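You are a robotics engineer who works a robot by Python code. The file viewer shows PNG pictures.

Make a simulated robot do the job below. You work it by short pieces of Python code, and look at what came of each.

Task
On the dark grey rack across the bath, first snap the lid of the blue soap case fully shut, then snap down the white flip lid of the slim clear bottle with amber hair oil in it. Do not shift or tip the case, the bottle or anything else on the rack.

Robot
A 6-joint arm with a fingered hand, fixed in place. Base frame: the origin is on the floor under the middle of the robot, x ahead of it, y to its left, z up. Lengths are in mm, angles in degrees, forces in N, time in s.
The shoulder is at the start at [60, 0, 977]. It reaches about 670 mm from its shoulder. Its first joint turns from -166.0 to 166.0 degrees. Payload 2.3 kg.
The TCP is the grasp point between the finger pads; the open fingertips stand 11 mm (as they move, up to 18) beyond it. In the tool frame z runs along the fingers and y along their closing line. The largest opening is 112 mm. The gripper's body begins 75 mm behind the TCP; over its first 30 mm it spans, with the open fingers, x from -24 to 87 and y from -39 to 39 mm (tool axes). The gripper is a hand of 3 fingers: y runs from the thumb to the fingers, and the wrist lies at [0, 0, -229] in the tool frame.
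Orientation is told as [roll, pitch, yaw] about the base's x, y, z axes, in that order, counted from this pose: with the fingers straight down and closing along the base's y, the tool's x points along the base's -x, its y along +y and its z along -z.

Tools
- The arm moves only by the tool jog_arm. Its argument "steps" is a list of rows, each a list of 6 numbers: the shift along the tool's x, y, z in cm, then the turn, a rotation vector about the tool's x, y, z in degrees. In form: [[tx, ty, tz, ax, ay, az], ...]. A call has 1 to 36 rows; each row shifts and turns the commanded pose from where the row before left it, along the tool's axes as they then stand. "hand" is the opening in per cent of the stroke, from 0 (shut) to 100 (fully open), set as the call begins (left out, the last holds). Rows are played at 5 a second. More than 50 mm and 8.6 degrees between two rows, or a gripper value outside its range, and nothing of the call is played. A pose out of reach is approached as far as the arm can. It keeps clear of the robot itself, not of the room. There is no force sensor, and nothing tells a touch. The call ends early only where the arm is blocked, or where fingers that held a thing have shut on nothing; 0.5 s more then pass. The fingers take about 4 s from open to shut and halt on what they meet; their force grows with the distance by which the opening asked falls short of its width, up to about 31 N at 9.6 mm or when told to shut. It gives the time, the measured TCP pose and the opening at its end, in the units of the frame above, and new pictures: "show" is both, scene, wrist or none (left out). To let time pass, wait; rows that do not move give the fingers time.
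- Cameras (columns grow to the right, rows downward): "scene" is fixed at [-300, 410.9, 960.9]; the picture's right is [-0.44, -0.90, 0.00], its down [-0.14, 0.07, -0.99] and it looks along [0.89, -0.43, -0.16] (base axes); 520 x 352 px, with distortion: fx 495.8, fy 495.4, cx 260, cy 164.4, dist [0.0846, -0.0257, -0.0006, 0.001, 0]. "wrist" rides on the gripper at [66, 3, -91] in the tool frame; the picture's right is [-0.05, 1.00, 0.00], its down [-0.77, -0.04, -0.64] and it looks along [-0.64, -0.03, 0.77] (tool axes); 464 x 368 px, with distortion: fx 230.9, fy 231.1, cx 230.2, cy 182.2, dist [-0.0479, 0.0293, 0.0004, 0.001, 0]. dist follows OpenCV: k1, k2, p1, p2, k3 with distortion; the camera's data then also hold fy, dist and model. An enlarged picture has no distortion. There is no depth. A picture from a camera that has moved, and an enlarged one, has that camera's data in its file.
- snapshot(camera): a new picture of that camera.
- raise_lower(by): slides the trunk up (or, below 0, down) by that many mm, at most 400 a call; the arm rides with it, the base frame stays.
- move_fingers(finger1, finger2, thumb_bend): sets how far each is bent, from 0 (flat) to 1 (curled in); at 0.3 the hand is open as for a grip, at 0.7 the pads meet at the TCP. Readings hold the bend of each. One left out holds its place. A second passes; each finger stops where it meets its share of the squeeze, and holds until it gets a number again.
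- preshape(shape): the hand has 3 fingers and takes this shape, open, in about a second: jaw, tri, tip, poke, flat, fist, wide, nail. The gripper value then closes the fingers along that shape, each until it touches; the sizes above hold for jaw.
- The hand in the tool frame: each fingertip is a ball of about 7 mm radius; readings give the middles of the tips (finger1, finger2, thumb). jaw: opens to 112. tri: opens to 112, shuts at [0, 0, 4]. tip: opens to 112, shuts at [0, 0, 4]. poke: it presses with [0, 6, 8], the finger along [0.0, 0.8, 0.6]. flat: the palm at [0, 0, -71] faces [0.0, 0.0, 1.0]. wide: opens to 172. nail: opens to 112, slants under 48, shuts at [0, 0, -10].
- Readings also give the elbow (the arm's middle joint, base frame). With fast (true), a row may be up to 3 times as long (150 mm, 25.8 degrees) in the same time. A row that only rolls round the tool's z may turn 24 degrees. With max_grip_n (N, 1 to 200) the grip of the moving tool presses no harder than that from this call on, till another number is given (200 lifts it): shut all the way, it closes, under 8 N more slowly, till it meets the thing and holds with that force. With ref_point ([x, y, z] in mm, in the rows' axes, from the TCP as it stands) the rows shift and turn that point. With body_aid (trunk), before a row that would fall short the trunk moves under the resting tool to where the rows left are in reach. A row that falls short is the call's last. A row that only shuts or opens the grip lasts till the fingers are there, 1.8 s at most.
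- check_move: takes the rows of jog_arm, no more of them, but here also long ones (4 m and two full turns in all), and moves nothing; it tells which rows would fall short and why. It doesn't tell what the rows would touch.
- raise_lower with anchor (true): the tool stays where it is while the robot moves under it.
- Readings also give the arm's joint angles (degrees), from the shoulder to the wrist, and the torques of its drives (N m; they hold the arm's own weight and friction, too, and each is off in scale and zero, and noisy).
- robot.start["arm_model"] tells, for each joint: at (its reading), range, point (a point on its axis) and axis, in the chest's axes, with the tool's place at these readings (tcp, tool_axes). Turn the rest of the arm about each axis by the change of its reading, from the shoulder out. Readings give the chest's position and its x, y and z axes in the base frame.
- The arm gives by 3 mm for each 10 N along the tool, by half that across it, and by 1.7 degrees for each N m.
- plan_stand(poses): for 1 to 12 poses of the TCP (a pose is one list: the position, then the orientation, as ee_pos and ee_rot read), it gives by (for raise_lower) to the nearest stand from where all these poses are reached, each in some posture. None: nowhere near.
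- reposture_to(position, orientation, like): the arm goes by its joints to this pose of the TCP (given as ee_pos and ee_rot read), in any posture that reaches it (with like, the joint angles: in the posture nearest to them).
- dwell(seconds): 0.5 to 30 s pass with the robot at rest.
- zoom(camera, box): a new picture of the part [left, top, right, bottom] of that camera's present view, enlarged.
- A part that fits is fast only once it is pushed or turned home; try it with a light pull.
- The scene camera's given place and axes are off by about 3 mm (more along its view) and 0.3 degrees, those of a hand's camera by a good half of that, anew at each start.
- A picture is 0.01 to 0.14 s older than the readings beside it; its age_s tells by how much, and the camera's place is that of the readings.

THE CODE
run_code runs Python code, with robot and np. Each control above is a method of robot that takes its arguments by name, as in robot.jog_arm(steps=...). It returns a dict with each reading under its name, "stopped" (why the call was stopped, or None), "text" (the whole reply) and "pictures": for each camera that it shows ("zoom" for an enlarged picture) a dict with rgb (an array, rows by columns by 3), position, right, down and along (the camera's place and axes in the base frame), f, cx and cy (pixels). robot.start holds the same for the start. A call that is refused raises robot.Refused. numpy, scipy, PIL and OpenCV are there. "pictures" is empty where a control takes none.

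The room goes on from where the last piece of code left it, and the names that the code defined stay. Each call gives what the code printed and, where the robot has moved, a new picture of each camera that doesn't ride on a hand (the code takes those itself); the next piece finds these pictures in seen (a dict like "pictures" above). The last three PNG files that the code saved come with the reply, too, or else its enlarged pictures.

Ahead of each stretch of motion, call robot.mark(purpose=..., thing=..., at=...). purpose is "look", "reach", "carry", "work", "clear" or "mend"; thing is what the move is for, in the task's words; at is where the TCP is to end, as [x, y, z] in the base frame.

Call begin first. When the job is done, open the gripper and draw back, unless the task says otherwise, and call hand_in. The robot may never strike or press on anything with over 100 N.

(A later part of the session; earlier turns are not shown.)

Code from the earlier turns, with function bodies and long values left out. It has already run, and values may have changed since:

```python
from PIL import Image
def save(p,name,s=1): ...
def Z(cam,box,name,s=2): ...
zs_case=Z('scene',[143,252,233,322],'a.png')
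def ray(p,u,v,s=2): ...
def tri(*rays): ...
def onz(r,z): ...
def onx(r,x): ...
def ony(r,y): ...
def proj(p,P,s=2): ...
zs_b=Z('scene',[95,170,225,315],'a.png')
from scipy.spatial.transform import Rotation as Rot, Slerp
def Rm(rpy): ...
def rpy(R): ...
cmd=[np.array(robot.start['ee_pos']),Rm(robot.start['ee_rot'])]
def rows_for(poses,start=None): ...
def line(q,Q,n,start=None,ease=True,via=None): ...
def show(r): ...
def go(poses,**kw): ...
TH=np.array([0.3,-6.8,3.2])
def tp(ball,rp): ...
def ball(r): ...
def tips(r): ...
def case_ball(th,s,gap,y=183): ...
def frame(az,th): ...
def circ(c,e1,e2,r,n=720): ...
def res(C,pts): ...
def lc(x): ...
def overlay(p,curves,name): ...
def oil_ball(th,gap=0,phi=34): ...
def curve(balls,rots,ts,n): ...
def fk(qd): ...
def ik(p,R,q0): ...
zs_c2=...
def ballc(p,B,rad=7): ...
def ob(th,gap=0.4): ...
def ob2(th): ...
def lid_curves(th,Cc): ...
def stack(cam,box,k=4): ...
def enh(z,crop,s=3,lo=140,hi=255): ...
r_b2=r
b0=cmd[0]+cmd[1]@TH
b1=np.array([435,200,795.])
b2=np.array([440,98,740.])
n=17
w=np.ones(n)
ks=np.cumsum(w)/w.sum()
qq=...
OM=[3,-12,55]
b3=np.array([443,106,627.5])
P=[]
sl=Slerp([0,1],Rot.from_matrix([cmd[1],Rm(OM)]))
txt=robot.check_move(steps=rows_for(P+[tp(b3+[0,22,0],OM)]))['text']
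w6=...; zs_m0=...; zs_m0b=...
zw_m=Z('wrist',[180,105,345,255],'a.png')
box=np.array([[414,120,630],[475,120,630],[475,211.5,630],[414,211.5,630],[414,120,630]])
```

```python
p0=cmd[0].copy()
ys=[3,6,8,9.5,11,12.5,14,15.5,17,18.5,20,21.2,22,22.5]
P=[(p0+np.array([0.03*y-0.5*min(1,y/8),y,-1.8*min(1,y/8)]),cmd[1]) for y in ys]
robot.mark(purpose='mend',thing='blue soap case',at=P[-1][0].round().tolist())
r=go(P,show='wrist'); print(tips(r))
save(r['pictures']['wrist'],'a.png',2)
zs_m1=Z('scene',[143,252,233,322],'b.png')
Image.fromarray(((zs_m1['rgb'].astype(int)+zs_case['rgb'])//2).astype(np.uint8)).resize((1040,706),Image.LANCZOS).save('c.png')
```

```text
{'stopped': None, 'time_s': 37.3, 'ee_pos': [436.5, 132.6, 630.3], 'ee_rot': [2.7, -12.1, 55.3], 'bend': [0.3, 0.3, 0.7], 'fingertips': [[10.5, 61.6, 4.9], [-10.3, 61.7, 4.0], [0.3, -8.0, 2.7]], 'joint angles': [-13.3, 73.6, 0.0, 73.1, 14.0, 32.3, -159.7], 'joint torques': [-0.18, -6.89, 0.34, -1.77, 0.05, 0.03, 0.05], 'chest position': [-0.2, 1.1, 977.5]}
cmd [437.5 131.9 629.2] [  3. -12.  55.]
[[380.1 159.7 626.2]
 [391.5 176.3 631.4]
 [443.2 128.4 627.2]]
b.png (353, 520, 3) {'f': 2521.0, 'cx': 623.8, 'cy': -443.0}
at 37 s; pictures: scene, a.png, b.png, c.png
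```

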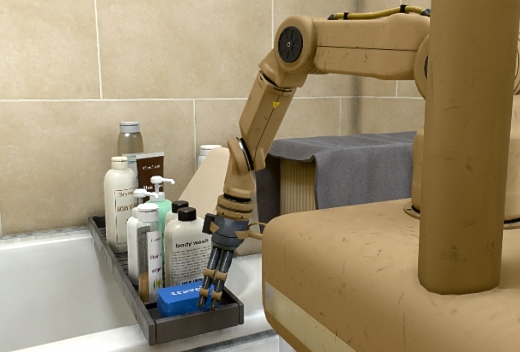

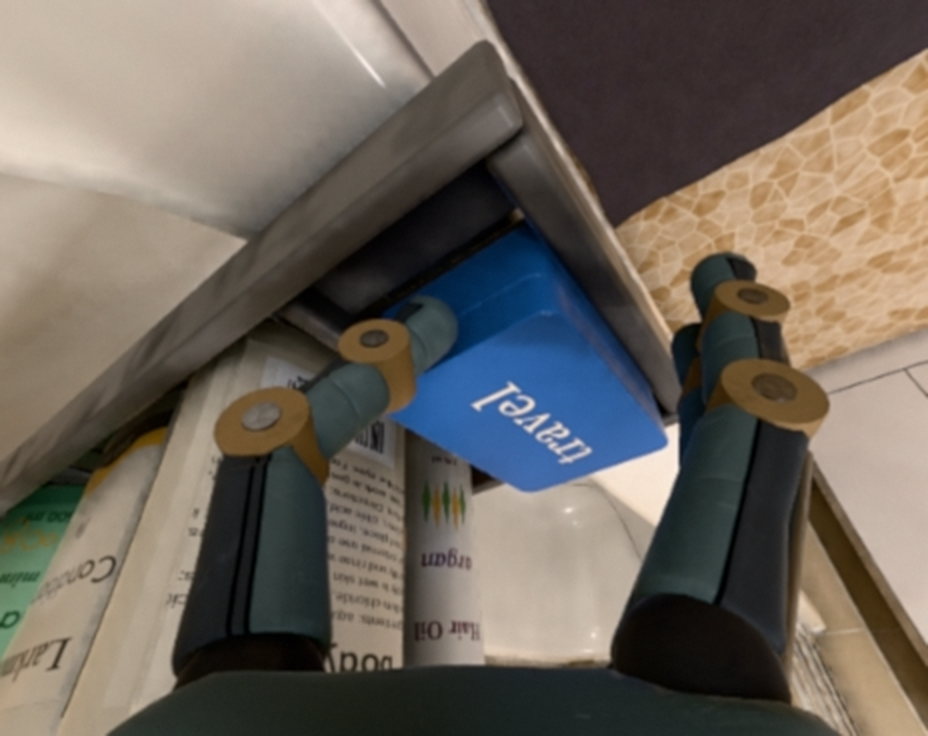

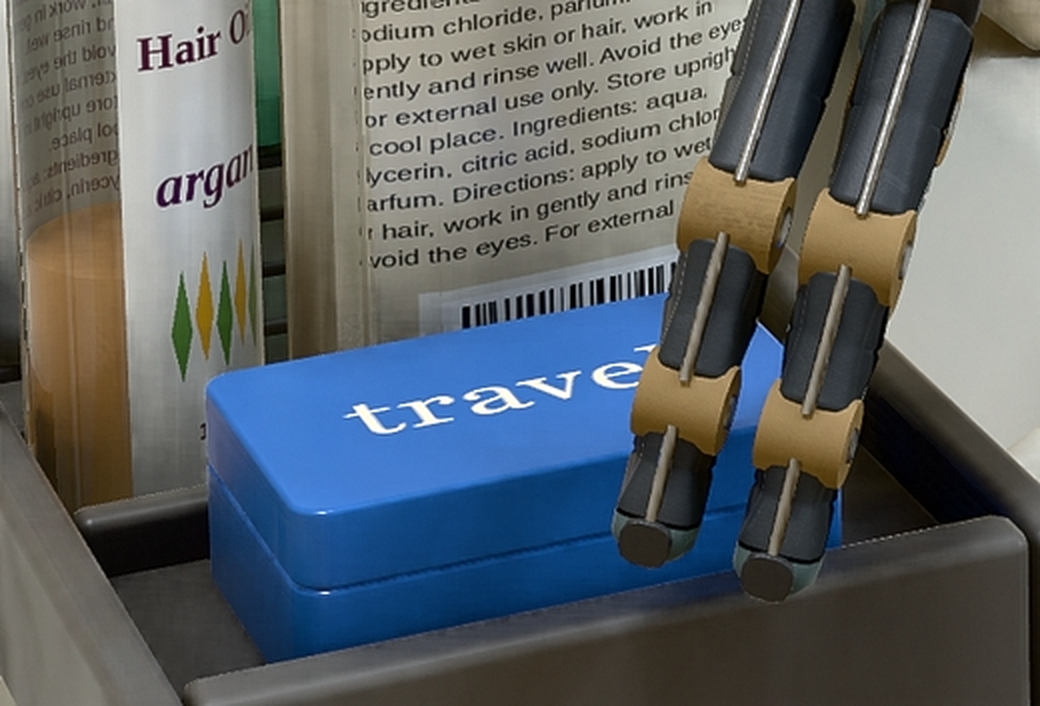

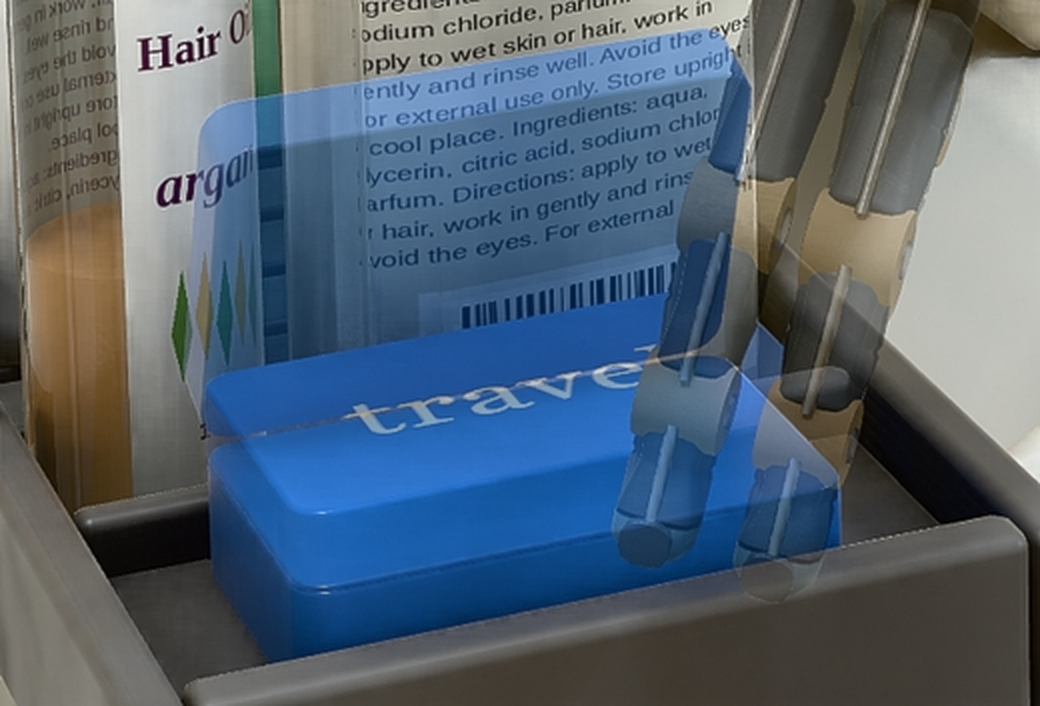

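```python
p0=cmd[0].copy()
P=[(p0+np.array([0,-3,0.5]),cmd[1]),(p0+np.array([-1,-8,5]),cmd[1])]
P+=line([360,110,800],Rm([0,-5,45]),9,start=P[-1],via=[430,112,720])
txt=robot.check_move(steps=rows_for(P))['text']; print(txt)
if txt.startswith('every row'):
    robot.mark(purpose='clear',thing='blue soap case',at=[360,110,800])
    r=go(P)
zf1=Z('scene',[143,252,233,322],'a.png')
zf2=Z('scene',[132,202,164,224],'b.png')
enh(zf2,(90,20,430,330),s=3,lo=150,hi=250).save('c.png')
```

```text
every row is in reach
fingertips at the last pose, as now bent (base frame): [[310.0, 147.0, 794.0], [324.0, 161.0, 797.0], [366.0, 104.0, 797.0]]
{'stopped': None, 'time_s': 39.9, 'ee_pos': [359.6, 109.9, 800.9], 'ee_rot': [-0.2, -5.4, 45.3], 'bend': [0.3, 0.3, 0.7], 'fingertips': [[10.5, 61.6, 4.9], [-10.3, 61.7, 4.0], [0.3, -8.0, 2.7]], 'joint angles': [-18.1, 28.3, 0.0, 109.2, -7.4, 43.8, -131.6], 'joint torques': [0.45, -5.02, 0.32, -2.0, 0.01, 0.08, -0.01], 'chest position': [-0.5, 1.1, 977.5]}
cmd [360. 110. 800.] [ 0. -5. 45.]
a.png (353, 520, 3) {'f': 2521.0, 'cx': 623.8, 'cy': -443.0}
b.png (353, 520, 3) {'f': 7462.3, 'cx': 1938.0, 'cy': -552.8}
at 40 s; pictures: scene, a.png, b.png, c.png
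```

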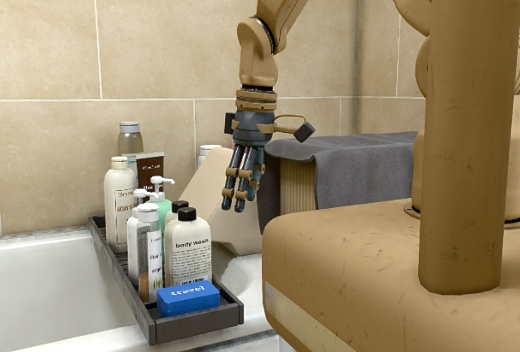

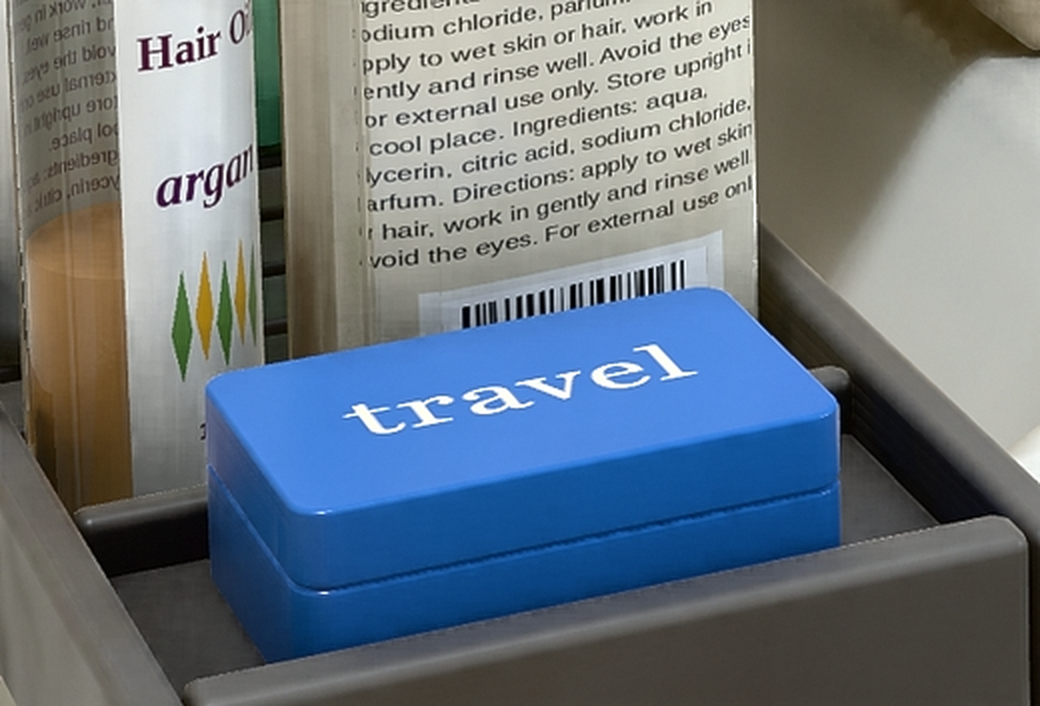

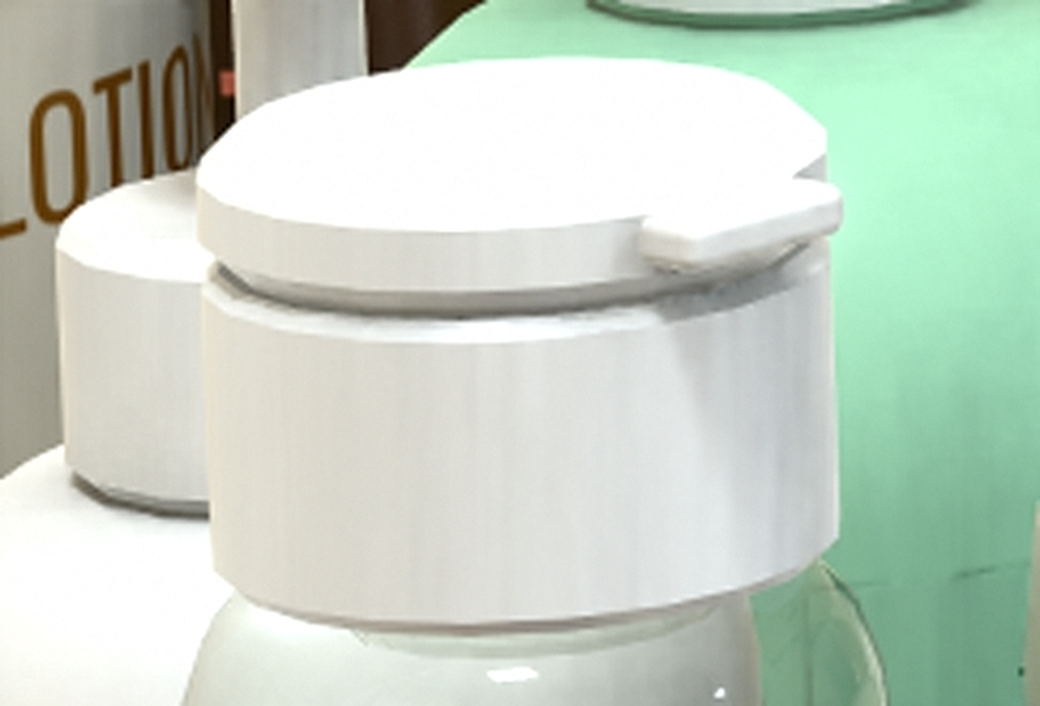

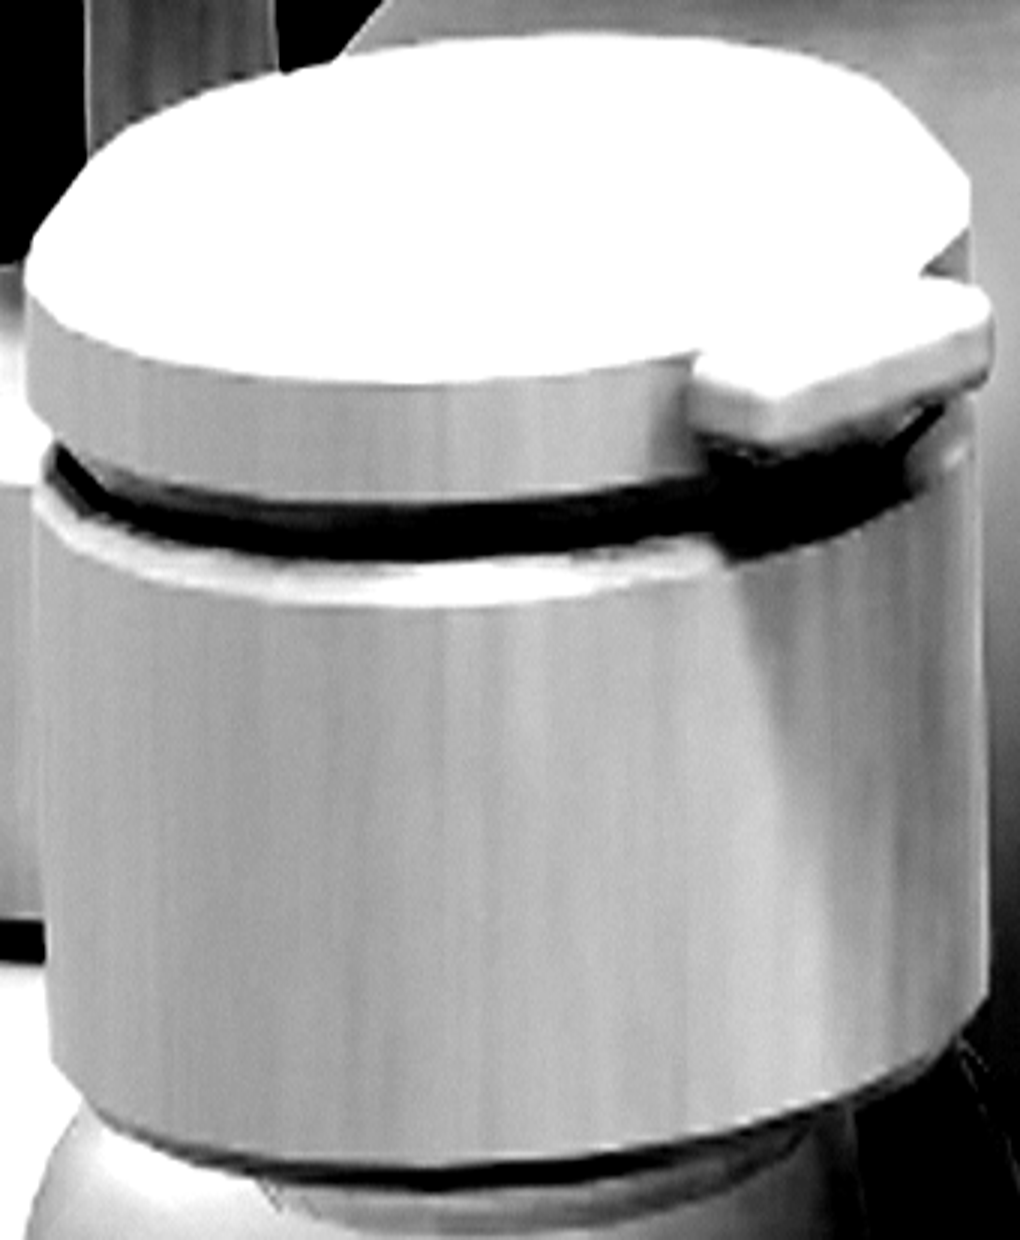

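```python
robot.mark(purpose='clear',thing='blue soap case and hair oil bottle',at=[360,110,800])
r=robot.preshape(shape='jaw'); show(r); print(r['gripper_width'])
zf=Z('scene',[95,170,225,315],'a.png')
d=np.abs(zf['rgb'].astype(int)-zs_b['rgb'].astype(int)).max(2)
Image.fromarray(np.clip(d*3,0,255).astype(np.uint8)).resize((1040,706)).save('b.png')
Z('scene',[156,286,196,320],'c.png');
```

```text
{'stopped': None, 'time_s': 40.8, 'ee_pos': [359.9, 109.9, 800.7], 'ee_rot': [-0.1, -5.4, 45.3], 'bend': [0.3, 0.3, 0.31], 'fingertips': [[10.5, 61.6, 4.9], [-10.3, 61.7, 4.0], [-0.5, -60.9, 4.0]], 'joint angles': [-18.1, 28.4, 0.0, 109.0, -7.4, 43.9, -131.7], 'joint torques': [0.06, -5.24, 0.26, -1.74, 0.02, 0.01, 0.02], 'chest position': [-0.5, 1.1, 977.5]}
111.4
a.png (353, 520, 3) {'f': 1215.7, 'cx': 503.3, 'cy': -13.9}
c.png (353, 520, 3) {'f': 5208.4, 'cx': 1135.5, 'cy': -1269.0}
at 41 s; pictures: scene, a.png, b.png, c.png
```

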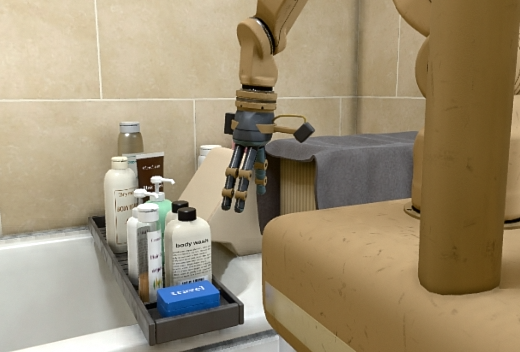

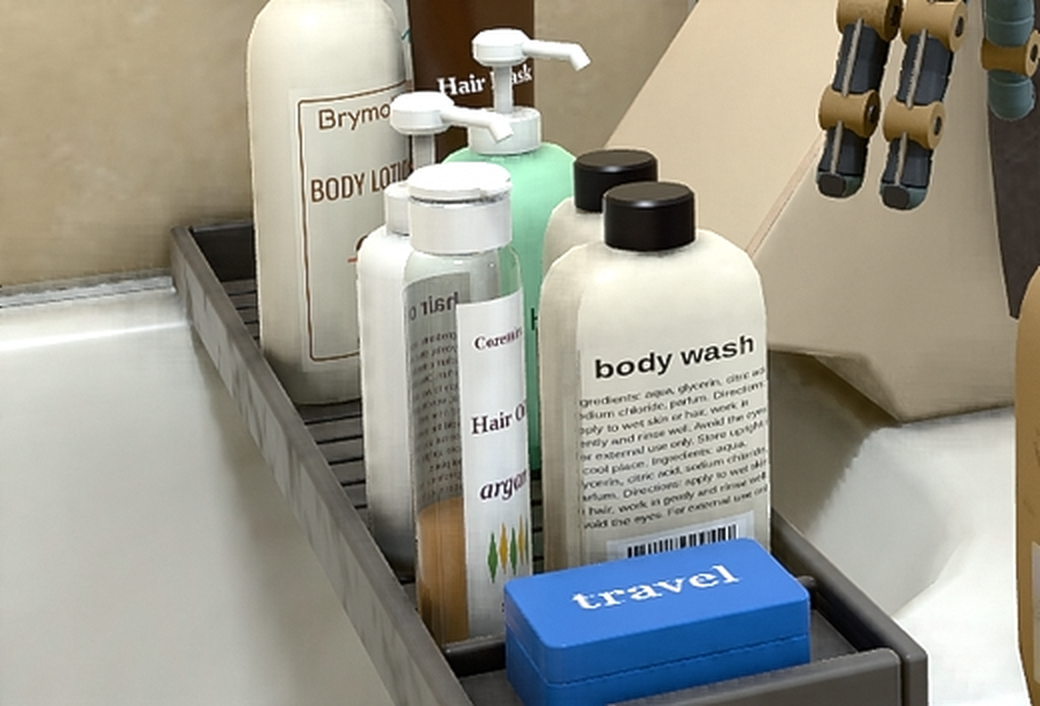

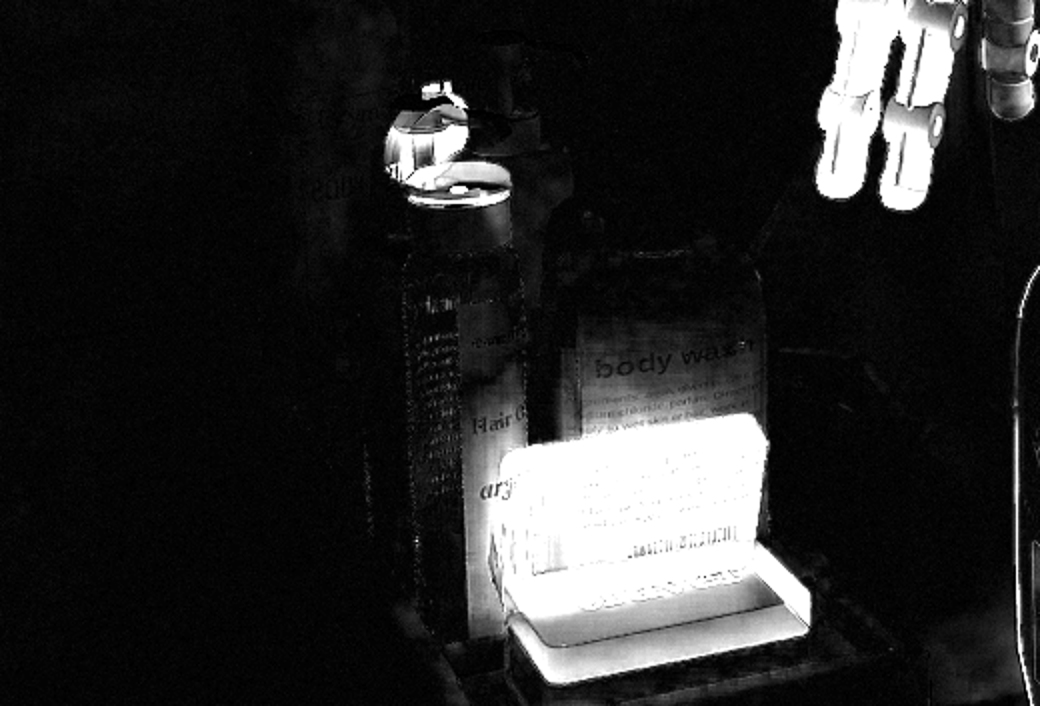

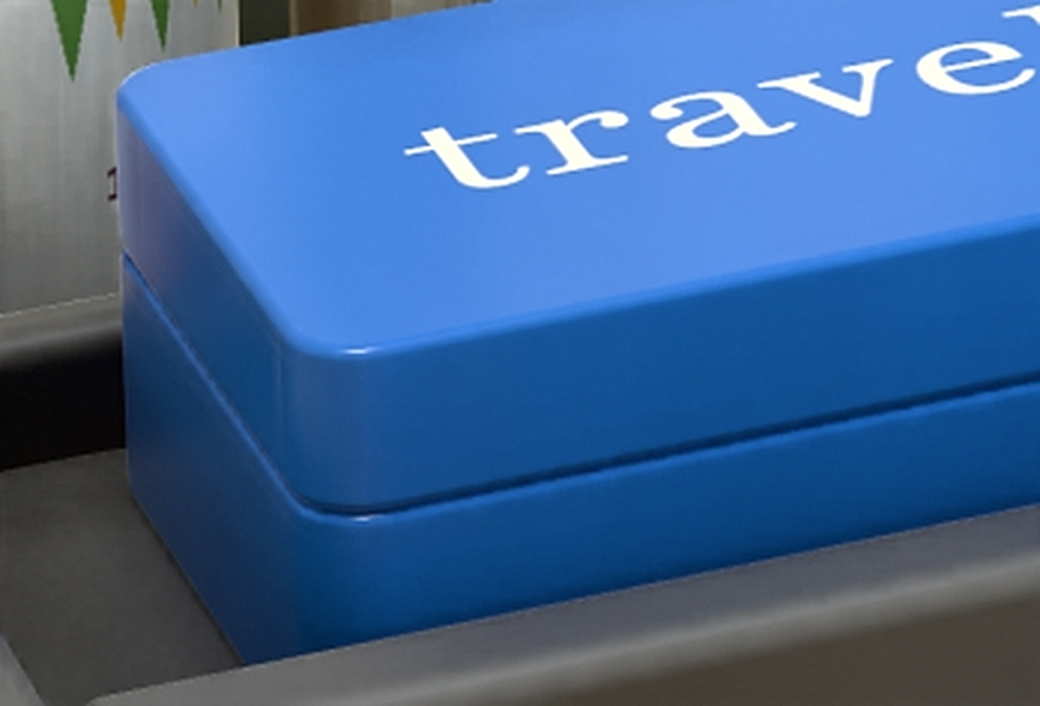

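Request:
hand_in()

```text
Handed in.
```

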